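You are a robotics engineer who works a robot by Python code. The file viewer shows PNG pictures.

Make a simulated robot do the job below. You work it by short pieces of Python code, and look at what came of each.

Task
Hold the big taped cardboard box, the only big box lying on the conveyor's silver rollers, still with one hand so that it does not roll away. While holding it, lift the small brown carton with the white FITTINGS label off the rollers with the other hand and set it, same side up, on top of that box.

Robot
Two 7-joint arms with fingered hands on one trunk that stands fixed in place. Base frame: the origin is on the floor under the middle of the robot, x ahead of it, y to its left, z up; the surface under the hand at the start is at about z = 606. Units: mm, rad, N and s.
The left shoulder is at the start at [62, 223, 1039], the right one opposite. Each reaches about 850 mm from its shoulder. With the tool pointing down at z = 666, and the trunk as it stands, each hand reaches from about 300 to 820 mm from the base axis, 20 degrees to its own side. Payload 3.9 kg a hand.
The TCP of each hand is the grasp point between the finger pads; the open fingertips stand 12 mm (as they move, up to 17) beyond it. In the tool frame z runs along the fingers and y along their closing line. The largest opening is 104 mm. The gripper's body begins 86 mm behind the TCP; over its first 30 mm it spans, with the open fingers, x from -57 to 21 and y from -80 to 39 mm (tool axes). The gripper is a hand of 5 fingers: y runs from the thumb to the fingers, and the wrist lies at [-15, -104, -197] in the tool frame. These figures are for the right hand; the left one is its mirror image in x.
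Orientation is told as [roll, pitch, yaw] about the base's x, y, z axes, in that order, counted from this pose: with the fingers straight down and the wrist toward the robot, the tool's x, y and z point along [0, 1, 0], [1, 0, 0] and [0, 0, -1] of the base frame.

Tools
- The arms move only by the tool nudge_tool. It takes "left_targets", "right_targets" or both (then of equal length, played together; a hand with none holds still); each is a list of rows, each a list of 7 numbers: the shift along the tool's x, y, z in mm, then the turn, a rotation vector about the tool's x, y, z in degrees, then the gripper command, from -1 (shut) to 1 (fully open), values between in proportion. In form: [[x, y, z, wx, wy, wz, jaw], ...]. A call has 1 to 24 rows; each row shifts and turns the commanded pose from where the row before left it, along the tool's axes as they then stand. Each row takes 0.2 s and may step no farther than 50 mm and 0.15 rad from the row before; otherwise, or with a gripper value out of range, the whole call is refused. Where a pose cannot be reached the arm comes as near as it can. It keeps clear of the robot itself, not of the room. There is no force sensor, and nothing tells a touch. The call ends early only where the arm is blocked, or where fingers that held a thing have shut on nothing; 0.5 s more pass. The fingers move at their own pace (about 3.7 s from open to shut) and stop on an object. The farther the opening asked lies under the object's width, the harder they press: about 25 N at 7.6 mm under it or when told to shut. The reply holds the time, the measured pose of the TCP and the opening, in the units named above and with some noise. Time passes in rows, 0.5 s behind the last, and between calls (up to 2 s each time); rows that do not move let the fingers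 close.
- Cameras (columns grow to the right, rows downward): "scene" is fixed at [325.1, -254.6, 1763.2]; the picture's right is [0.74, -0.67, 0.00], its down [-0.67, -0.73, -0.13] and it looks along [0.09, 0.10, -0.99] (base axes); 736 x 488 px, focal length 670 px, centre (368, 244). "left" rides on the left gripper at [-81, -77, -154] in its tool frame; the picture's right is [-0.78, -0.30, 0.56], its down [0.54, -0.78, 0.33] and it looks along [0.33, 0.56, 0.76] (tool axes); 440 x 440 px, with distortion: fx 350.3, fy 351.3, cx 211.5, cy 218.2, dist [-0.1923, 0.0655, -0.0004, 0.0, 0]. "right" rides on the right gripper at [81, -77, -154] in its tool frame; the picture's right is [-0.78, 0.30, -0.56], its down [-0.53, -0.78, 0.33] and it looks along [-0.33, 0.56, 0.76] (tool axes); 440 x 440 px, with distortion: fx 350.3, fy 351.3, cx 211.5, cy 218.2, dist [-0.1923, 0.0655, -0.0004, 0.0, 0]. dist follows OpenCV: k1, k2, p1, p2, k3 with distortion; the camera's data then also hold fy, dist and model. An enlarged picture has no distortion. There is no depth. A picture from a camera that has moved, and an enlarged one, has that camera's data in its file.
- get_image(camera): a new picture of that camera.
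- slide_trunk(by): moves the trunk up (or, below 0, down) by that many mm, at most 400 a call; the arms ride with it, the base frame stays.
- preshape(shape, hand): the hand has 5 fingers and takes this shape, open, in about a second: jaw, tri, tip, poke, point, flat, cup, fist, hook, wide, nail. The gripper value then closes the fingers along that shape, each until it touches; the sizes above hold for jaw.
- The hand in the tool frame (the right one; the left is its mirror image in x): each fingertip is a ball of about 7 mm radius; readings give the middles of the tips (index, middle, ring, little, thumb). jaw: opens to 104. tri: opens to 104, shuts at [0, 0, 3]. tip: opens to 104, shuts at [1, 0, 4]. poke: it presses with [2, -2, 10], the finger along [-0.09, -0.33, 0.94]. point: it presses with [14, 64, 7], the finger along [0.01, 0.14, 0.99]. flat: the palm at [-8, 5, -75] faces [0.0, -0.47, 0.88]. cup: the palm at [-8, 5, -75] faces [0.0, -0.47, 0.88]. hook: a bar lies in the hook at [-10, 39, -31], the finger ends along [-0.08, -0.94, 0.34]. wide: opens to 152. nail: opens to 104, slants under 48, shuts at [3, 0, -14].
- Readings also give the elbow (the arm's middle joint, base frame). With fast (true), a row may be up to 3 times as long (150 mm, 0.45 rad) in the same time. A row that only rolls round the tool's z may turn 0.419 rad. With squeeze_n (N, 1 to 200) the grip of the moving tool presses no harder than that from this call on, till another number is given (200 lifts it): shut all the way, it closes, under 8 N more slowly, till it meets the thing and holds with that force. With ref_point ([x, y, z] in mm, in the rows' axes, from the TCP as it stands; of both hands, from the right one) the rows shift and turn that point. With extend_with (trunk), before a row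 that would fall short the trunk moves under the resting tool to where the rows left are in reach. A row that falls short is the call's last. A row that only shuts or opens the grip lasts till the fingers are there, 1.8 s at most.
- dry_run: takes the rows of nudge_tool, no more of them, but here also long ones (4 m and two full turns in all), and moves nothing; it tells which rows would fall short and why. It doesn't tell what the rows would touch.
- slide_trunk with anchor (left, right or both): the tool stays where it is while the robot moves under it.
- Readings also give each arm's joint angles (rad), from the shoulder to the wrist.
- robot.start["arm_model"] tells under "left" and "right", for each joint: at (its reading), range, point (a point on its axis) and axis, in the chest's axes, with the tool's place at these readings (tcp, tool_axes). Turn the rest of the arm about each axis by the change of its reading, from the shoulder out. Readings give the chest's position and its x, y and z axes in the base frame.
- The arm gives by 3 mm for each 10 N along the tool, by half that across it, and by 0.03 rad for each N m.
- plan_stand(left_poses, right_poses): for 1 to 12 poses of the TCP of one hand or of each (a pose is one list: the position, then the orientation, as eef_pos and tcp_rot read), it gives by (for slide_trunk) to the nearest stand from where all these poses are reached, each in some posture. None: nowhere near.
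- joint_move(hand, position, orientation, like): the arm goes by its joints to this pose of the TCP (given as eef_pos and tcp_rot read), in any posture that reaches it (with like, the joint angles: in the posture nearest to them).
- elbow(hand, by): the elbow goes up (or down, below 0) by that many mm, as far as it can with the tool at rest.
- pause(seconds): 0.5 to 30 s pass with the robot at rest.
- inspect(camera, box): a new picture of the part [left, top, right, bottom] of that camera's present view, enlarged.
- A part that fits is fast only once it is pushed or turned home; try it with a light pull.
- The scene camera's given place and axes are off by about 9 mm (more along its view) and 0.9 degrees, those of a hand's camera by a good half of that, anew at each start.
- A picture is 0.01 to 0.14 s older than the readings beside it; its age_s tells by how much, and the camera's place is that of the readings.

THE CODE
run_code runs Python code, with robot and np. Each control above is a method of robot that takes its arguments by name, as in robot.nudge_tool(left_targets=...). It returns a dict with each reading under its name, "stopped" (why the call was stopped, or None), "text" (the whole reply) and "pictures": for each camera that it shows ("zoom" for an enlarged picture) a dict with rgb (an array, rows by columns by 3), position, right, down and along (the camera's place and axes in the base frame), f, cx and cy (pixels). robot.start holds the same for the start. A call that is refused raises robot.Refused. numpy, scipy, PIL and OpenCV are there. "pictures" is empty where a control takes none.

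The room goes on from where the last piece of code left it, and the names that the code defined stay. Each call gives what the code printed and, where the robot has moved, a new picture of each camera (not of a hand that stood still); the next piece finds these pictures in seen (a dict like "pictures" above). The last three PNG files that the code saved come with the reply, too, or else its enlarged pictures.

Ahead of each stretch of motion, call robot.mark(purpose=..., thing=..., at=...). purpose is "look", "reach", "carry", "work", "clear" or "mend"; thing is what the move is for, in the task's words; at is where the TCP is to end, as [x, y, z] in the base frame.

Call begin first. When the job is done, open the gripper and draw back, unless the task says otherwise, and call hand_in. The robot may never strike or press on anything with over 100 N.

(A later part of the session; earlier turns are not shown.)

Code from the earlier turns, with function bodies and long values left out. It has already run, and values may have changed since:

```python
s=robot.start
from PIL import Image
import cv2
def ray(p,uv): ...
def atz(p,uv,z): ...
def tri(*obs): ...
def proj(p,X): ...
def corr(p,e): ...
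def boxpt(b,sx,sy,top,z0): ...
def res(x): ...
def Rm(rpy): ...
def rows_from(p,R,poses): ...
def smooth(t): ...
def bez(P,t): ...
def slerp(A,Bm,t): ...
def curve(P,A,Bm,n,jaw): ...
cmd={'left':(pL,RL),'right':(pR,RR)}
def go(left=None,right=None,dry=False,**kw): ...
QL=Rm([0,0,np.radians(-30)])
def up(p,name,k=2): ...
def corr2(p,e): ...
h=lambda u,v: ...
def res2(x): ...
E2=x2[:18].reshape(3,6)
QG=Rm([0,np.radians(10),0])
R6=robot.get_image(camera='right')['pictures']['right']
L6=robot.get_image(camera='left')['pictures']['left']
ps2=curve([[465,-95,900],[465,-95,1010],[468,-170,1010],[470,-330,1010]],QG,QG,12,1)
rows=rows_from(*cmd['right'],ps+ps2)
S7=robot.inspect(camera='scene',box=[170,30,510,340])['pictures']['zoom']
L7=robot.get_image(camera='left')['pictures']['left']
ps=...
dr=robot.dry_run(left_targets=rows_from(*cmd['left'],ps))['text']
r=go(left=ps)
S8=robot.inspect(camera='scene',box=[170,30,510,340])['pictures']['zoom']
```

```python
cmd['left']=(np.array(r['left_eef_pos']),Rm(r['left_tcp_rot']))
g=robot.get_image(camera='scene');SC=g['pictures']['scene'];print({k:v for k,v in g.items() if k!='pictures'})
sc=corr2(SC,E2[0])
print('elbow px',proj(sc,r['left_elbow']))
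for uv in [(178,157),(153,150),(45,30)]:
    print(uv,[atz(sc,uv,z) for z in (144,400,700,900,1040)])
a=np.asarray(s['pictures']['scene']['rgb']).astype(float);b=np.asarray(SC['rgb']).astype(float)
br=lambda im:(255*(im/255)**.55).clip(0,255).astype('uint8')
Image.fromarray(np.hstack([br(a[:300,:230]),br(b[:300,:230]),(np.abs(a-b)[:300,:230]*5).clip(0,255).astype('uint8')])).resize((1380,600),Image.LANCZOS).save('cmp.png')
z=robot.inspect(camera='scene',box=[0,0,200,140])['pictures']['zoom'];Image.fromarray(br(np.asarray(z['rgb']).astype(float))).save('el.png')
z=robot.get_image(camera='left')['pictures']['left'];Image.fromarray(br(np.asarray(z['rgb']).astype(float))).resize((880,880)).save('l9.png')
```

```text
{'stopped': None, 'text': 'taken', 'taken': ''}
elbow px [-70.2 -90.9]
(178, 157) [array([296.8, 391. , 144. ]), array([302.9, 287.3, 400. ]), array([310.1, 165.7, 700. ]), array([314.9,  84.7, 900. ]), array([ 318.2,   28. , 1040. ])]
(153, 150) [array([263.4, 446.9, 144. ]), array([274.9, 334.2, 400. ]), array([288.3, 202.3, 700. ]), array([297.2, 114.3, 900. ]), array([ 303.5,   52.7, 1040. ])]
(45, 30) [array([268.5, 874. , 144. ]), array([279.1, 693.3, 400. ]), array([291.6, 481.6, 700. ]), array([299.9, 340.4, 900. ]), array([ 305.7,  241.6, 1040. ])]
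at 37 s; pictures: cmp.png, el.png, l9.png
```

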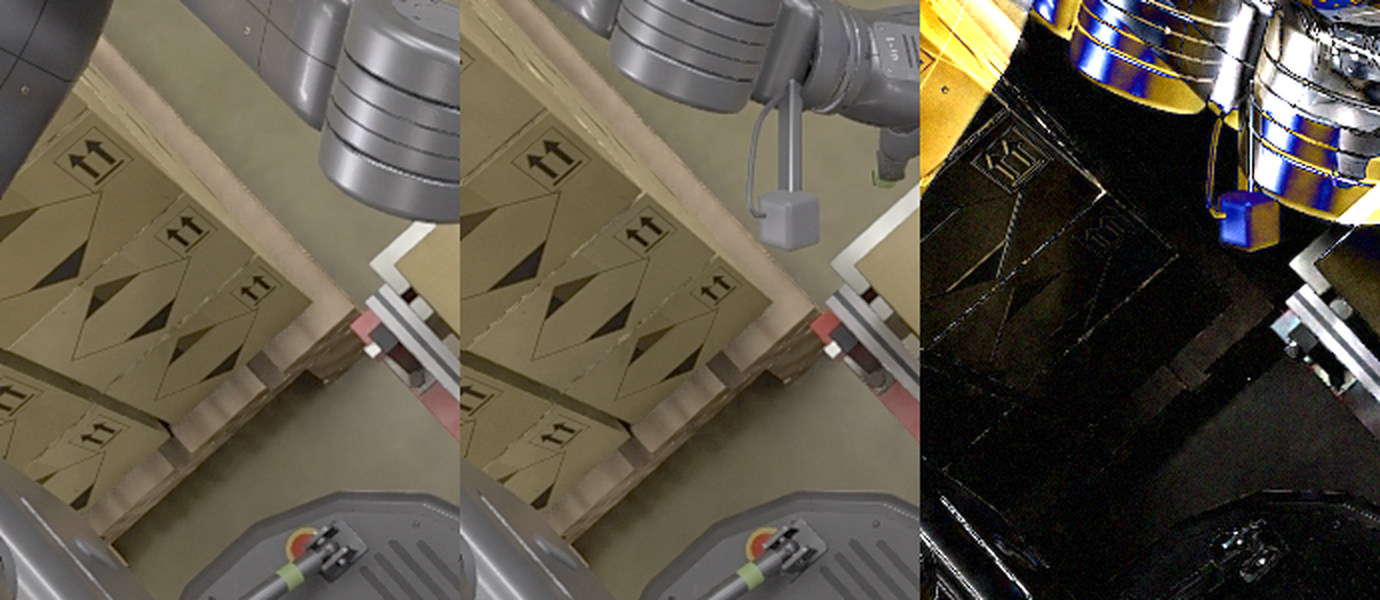

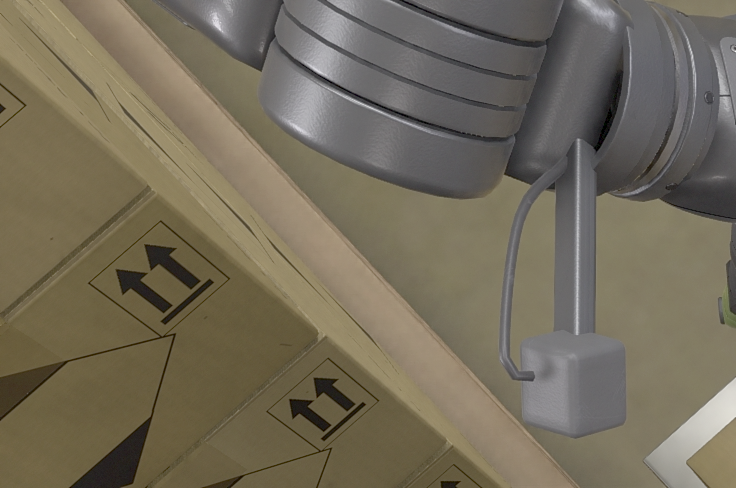

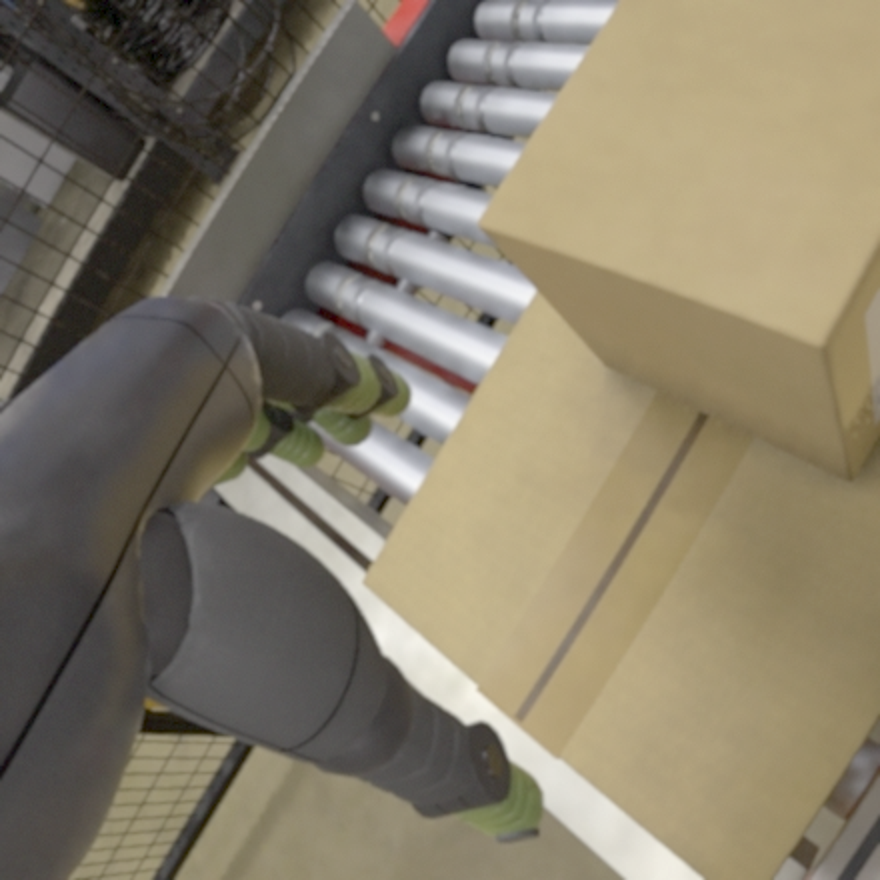

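```python
p0,Q0=cmd['left']
ps=curve([p0,[482,66,945],[497,45,1000]],Q0,Q0,7,1)
dr=robot.dry_run(left_targets=rows_from(*cmd['left'],ps))['text'];print(dr)
assert dr.startswith('every row')
robot.mark(purpose='mend',thing='left elbow off the pallet stack',at=[497,45,1000])
r=go(left=ps)
S9=robot.inspect(camera='scene',box=[170,30,510,340])['pictures']['zoom'];up(S9,'s9.png',1)
c=np.asarray(robot.get_image(camera='scene')['pictures']['scene']['rgb']).astype(float)
Image.fromarray((np.abs(a-c)*5).clip(0,255).astype('uint8')).resize((1472,976),Image.LANCZOS).save('cmp2.png')
def shift(A,Bm,box):
    l,t,rr,bb=box;f=lambda im:np.ascontiguousarray(im[t:bb,l:rr].mean(2).astype('float32'))
    return cv2.findTransformECC(f(A),f(Bm),np.eye(2,3,dtype='float32'),cv2.MOTION_TRANSLATION)[1][:,2].round(2).tolist()
for nm,bx in [('stack upper',(30,65,65,97)),('stack mid',(75,102,105,130)),('big box corner',(460,190,495,225)),('big box corner2',(350,295,390,325))]:
    print(nm,shift(a,b,bx),shift(a,c,bx))
z=robot.inspect(camera='scene',box=[0,0,200,140])['pictures']['zoom'];Image.fromarray(br(np.asarray(z['rgb']).astype(float))).save('el2.png')
```

```text
every row is in reach
left fingertips at the last pose, as now bent (base frame): [[549.0, 3.0, 998.0], [559.0, 17.0, 997.0], [568.0, 31.0, 1001.0], [573.0, 46.0, 1020.0], [450.0, 68.0, 1000.0]]
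time: 38.8
left_eef_pos: [503.4, 36.5, 1000.7]
left_tcp_rot: [0.004, 0.001, -0.527]
left_width: 101.9
left_shape: jaw
left_fingertips: [[-6.3, 57.3, 3.1], [11.1, 59.3, 4.7], [28.2, 59.9, 0.0], [43.1, 57.3, -19.8], [0.0, -59.8, 0.8]]
left_joint angles: [1.883, 0.536, -1.199, 1.864, 1.337, -1.508, 0.789]
left_elbow: [352.3, 372.9, 1084.0]
right_eef_pos: [469.3, -327.0, 1012.7]
right_tcp_rot: [0.001, 0.174, 0.0]
right_width: 152.1
right_shape: wide
right_fingertips: [[6.4, 82.3, -13.7], [-11.2, 82.5, -13.0], [-28.8, 83.4, -17.8], [-45.5, 76.0, -35.8], [-0.1, -84.3, -16.4]]
right_joint angles: [-0.553, 1.972, 1.169, 1.892, 1.681, -1.463, 0.688]
right_elbow: [166.8, -518.5, 1141.0]
left joints allow a turn about the tool's z of: [2.269, -2.618]
trunk travel left (down, up): [-165.0, 227.0]
chest position: [24.1, -1.0, 1046.1]
chest axes: [[0.9829, 0.0002, -0.1843], [0.0, 1.0, 0.0011], [0.1843, -0.0011, 0.9829]]
cmd [ 497.   45. 1000.] [ 470. -330. 1010.]
stack upper [-0.9599999785423279, 0.20999999344348907] [-0.949999988079071, 0.2199999988079071]
stack mid [-0.23999999463558197, 0.07000000029802322] [-0.27000001072883606, 0.03999999910593033]
big box corner [-0.05000000074505806, 0.11999999731779099] [-0.03999999910593033, 0.10999999940395355]
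big box corner2 [0.20999999344348907, -0.09000000357627869] [0.20999999344348907, -0.10999999940395355]
at 39 s; pictures: scene, left, s9.png, cmp2.png, el2.png
```

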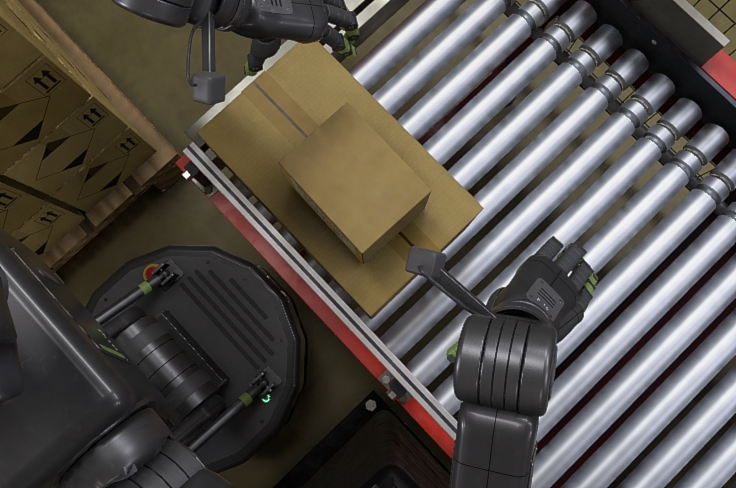

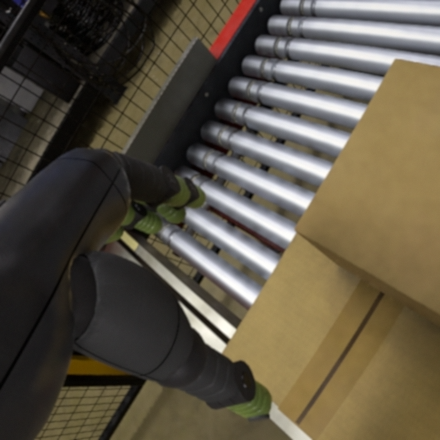

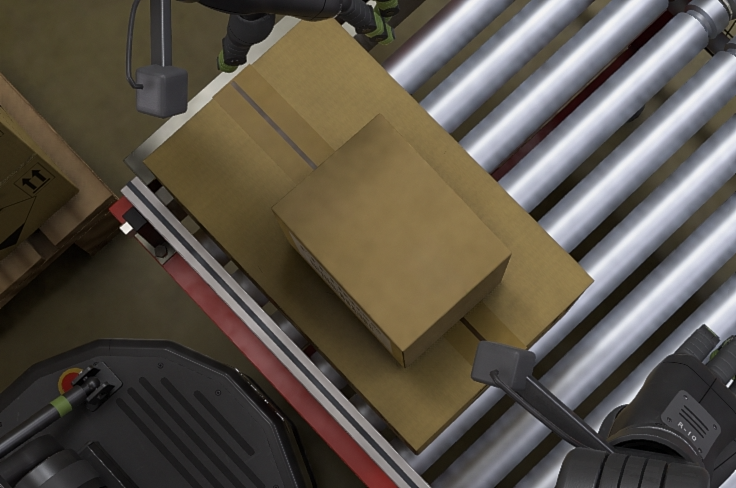

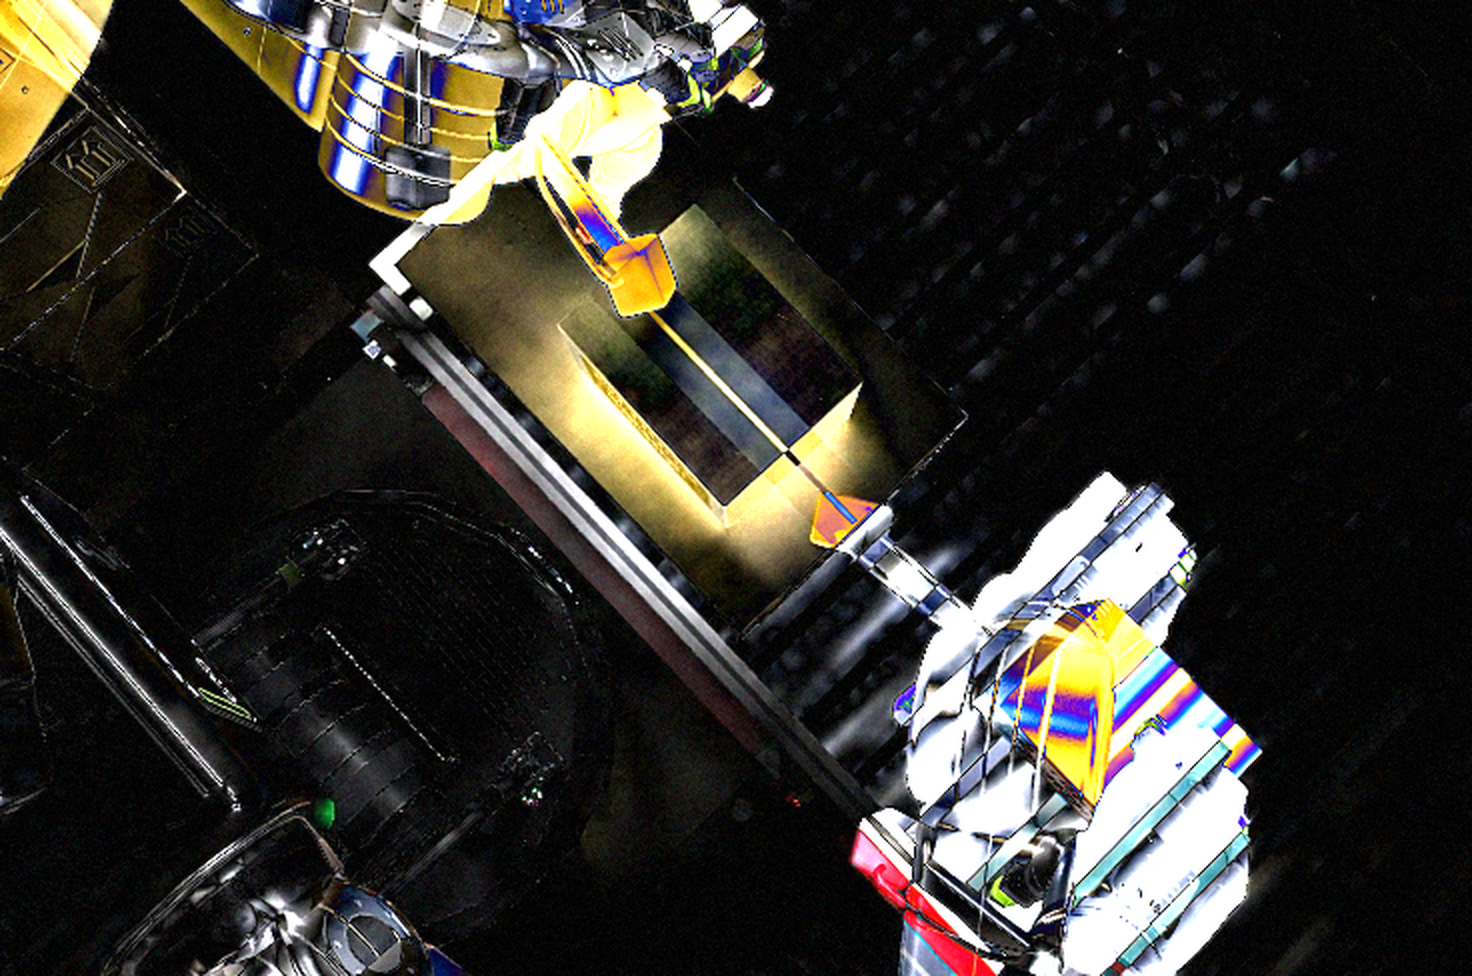

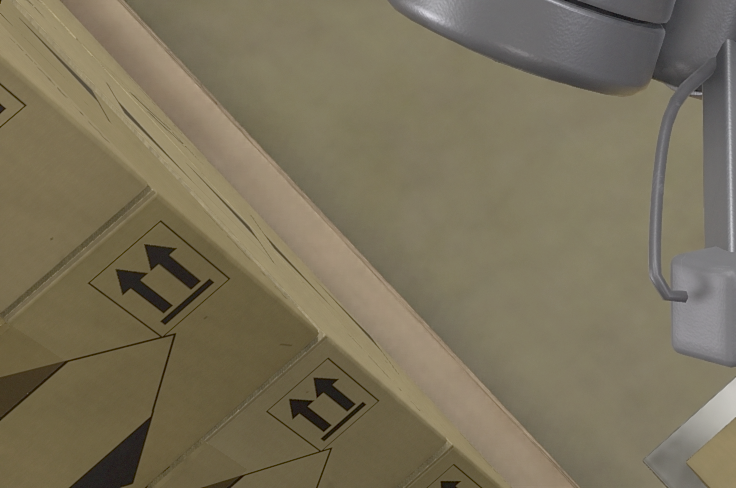

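Request:
hand_in()

```text
Handed in.
```

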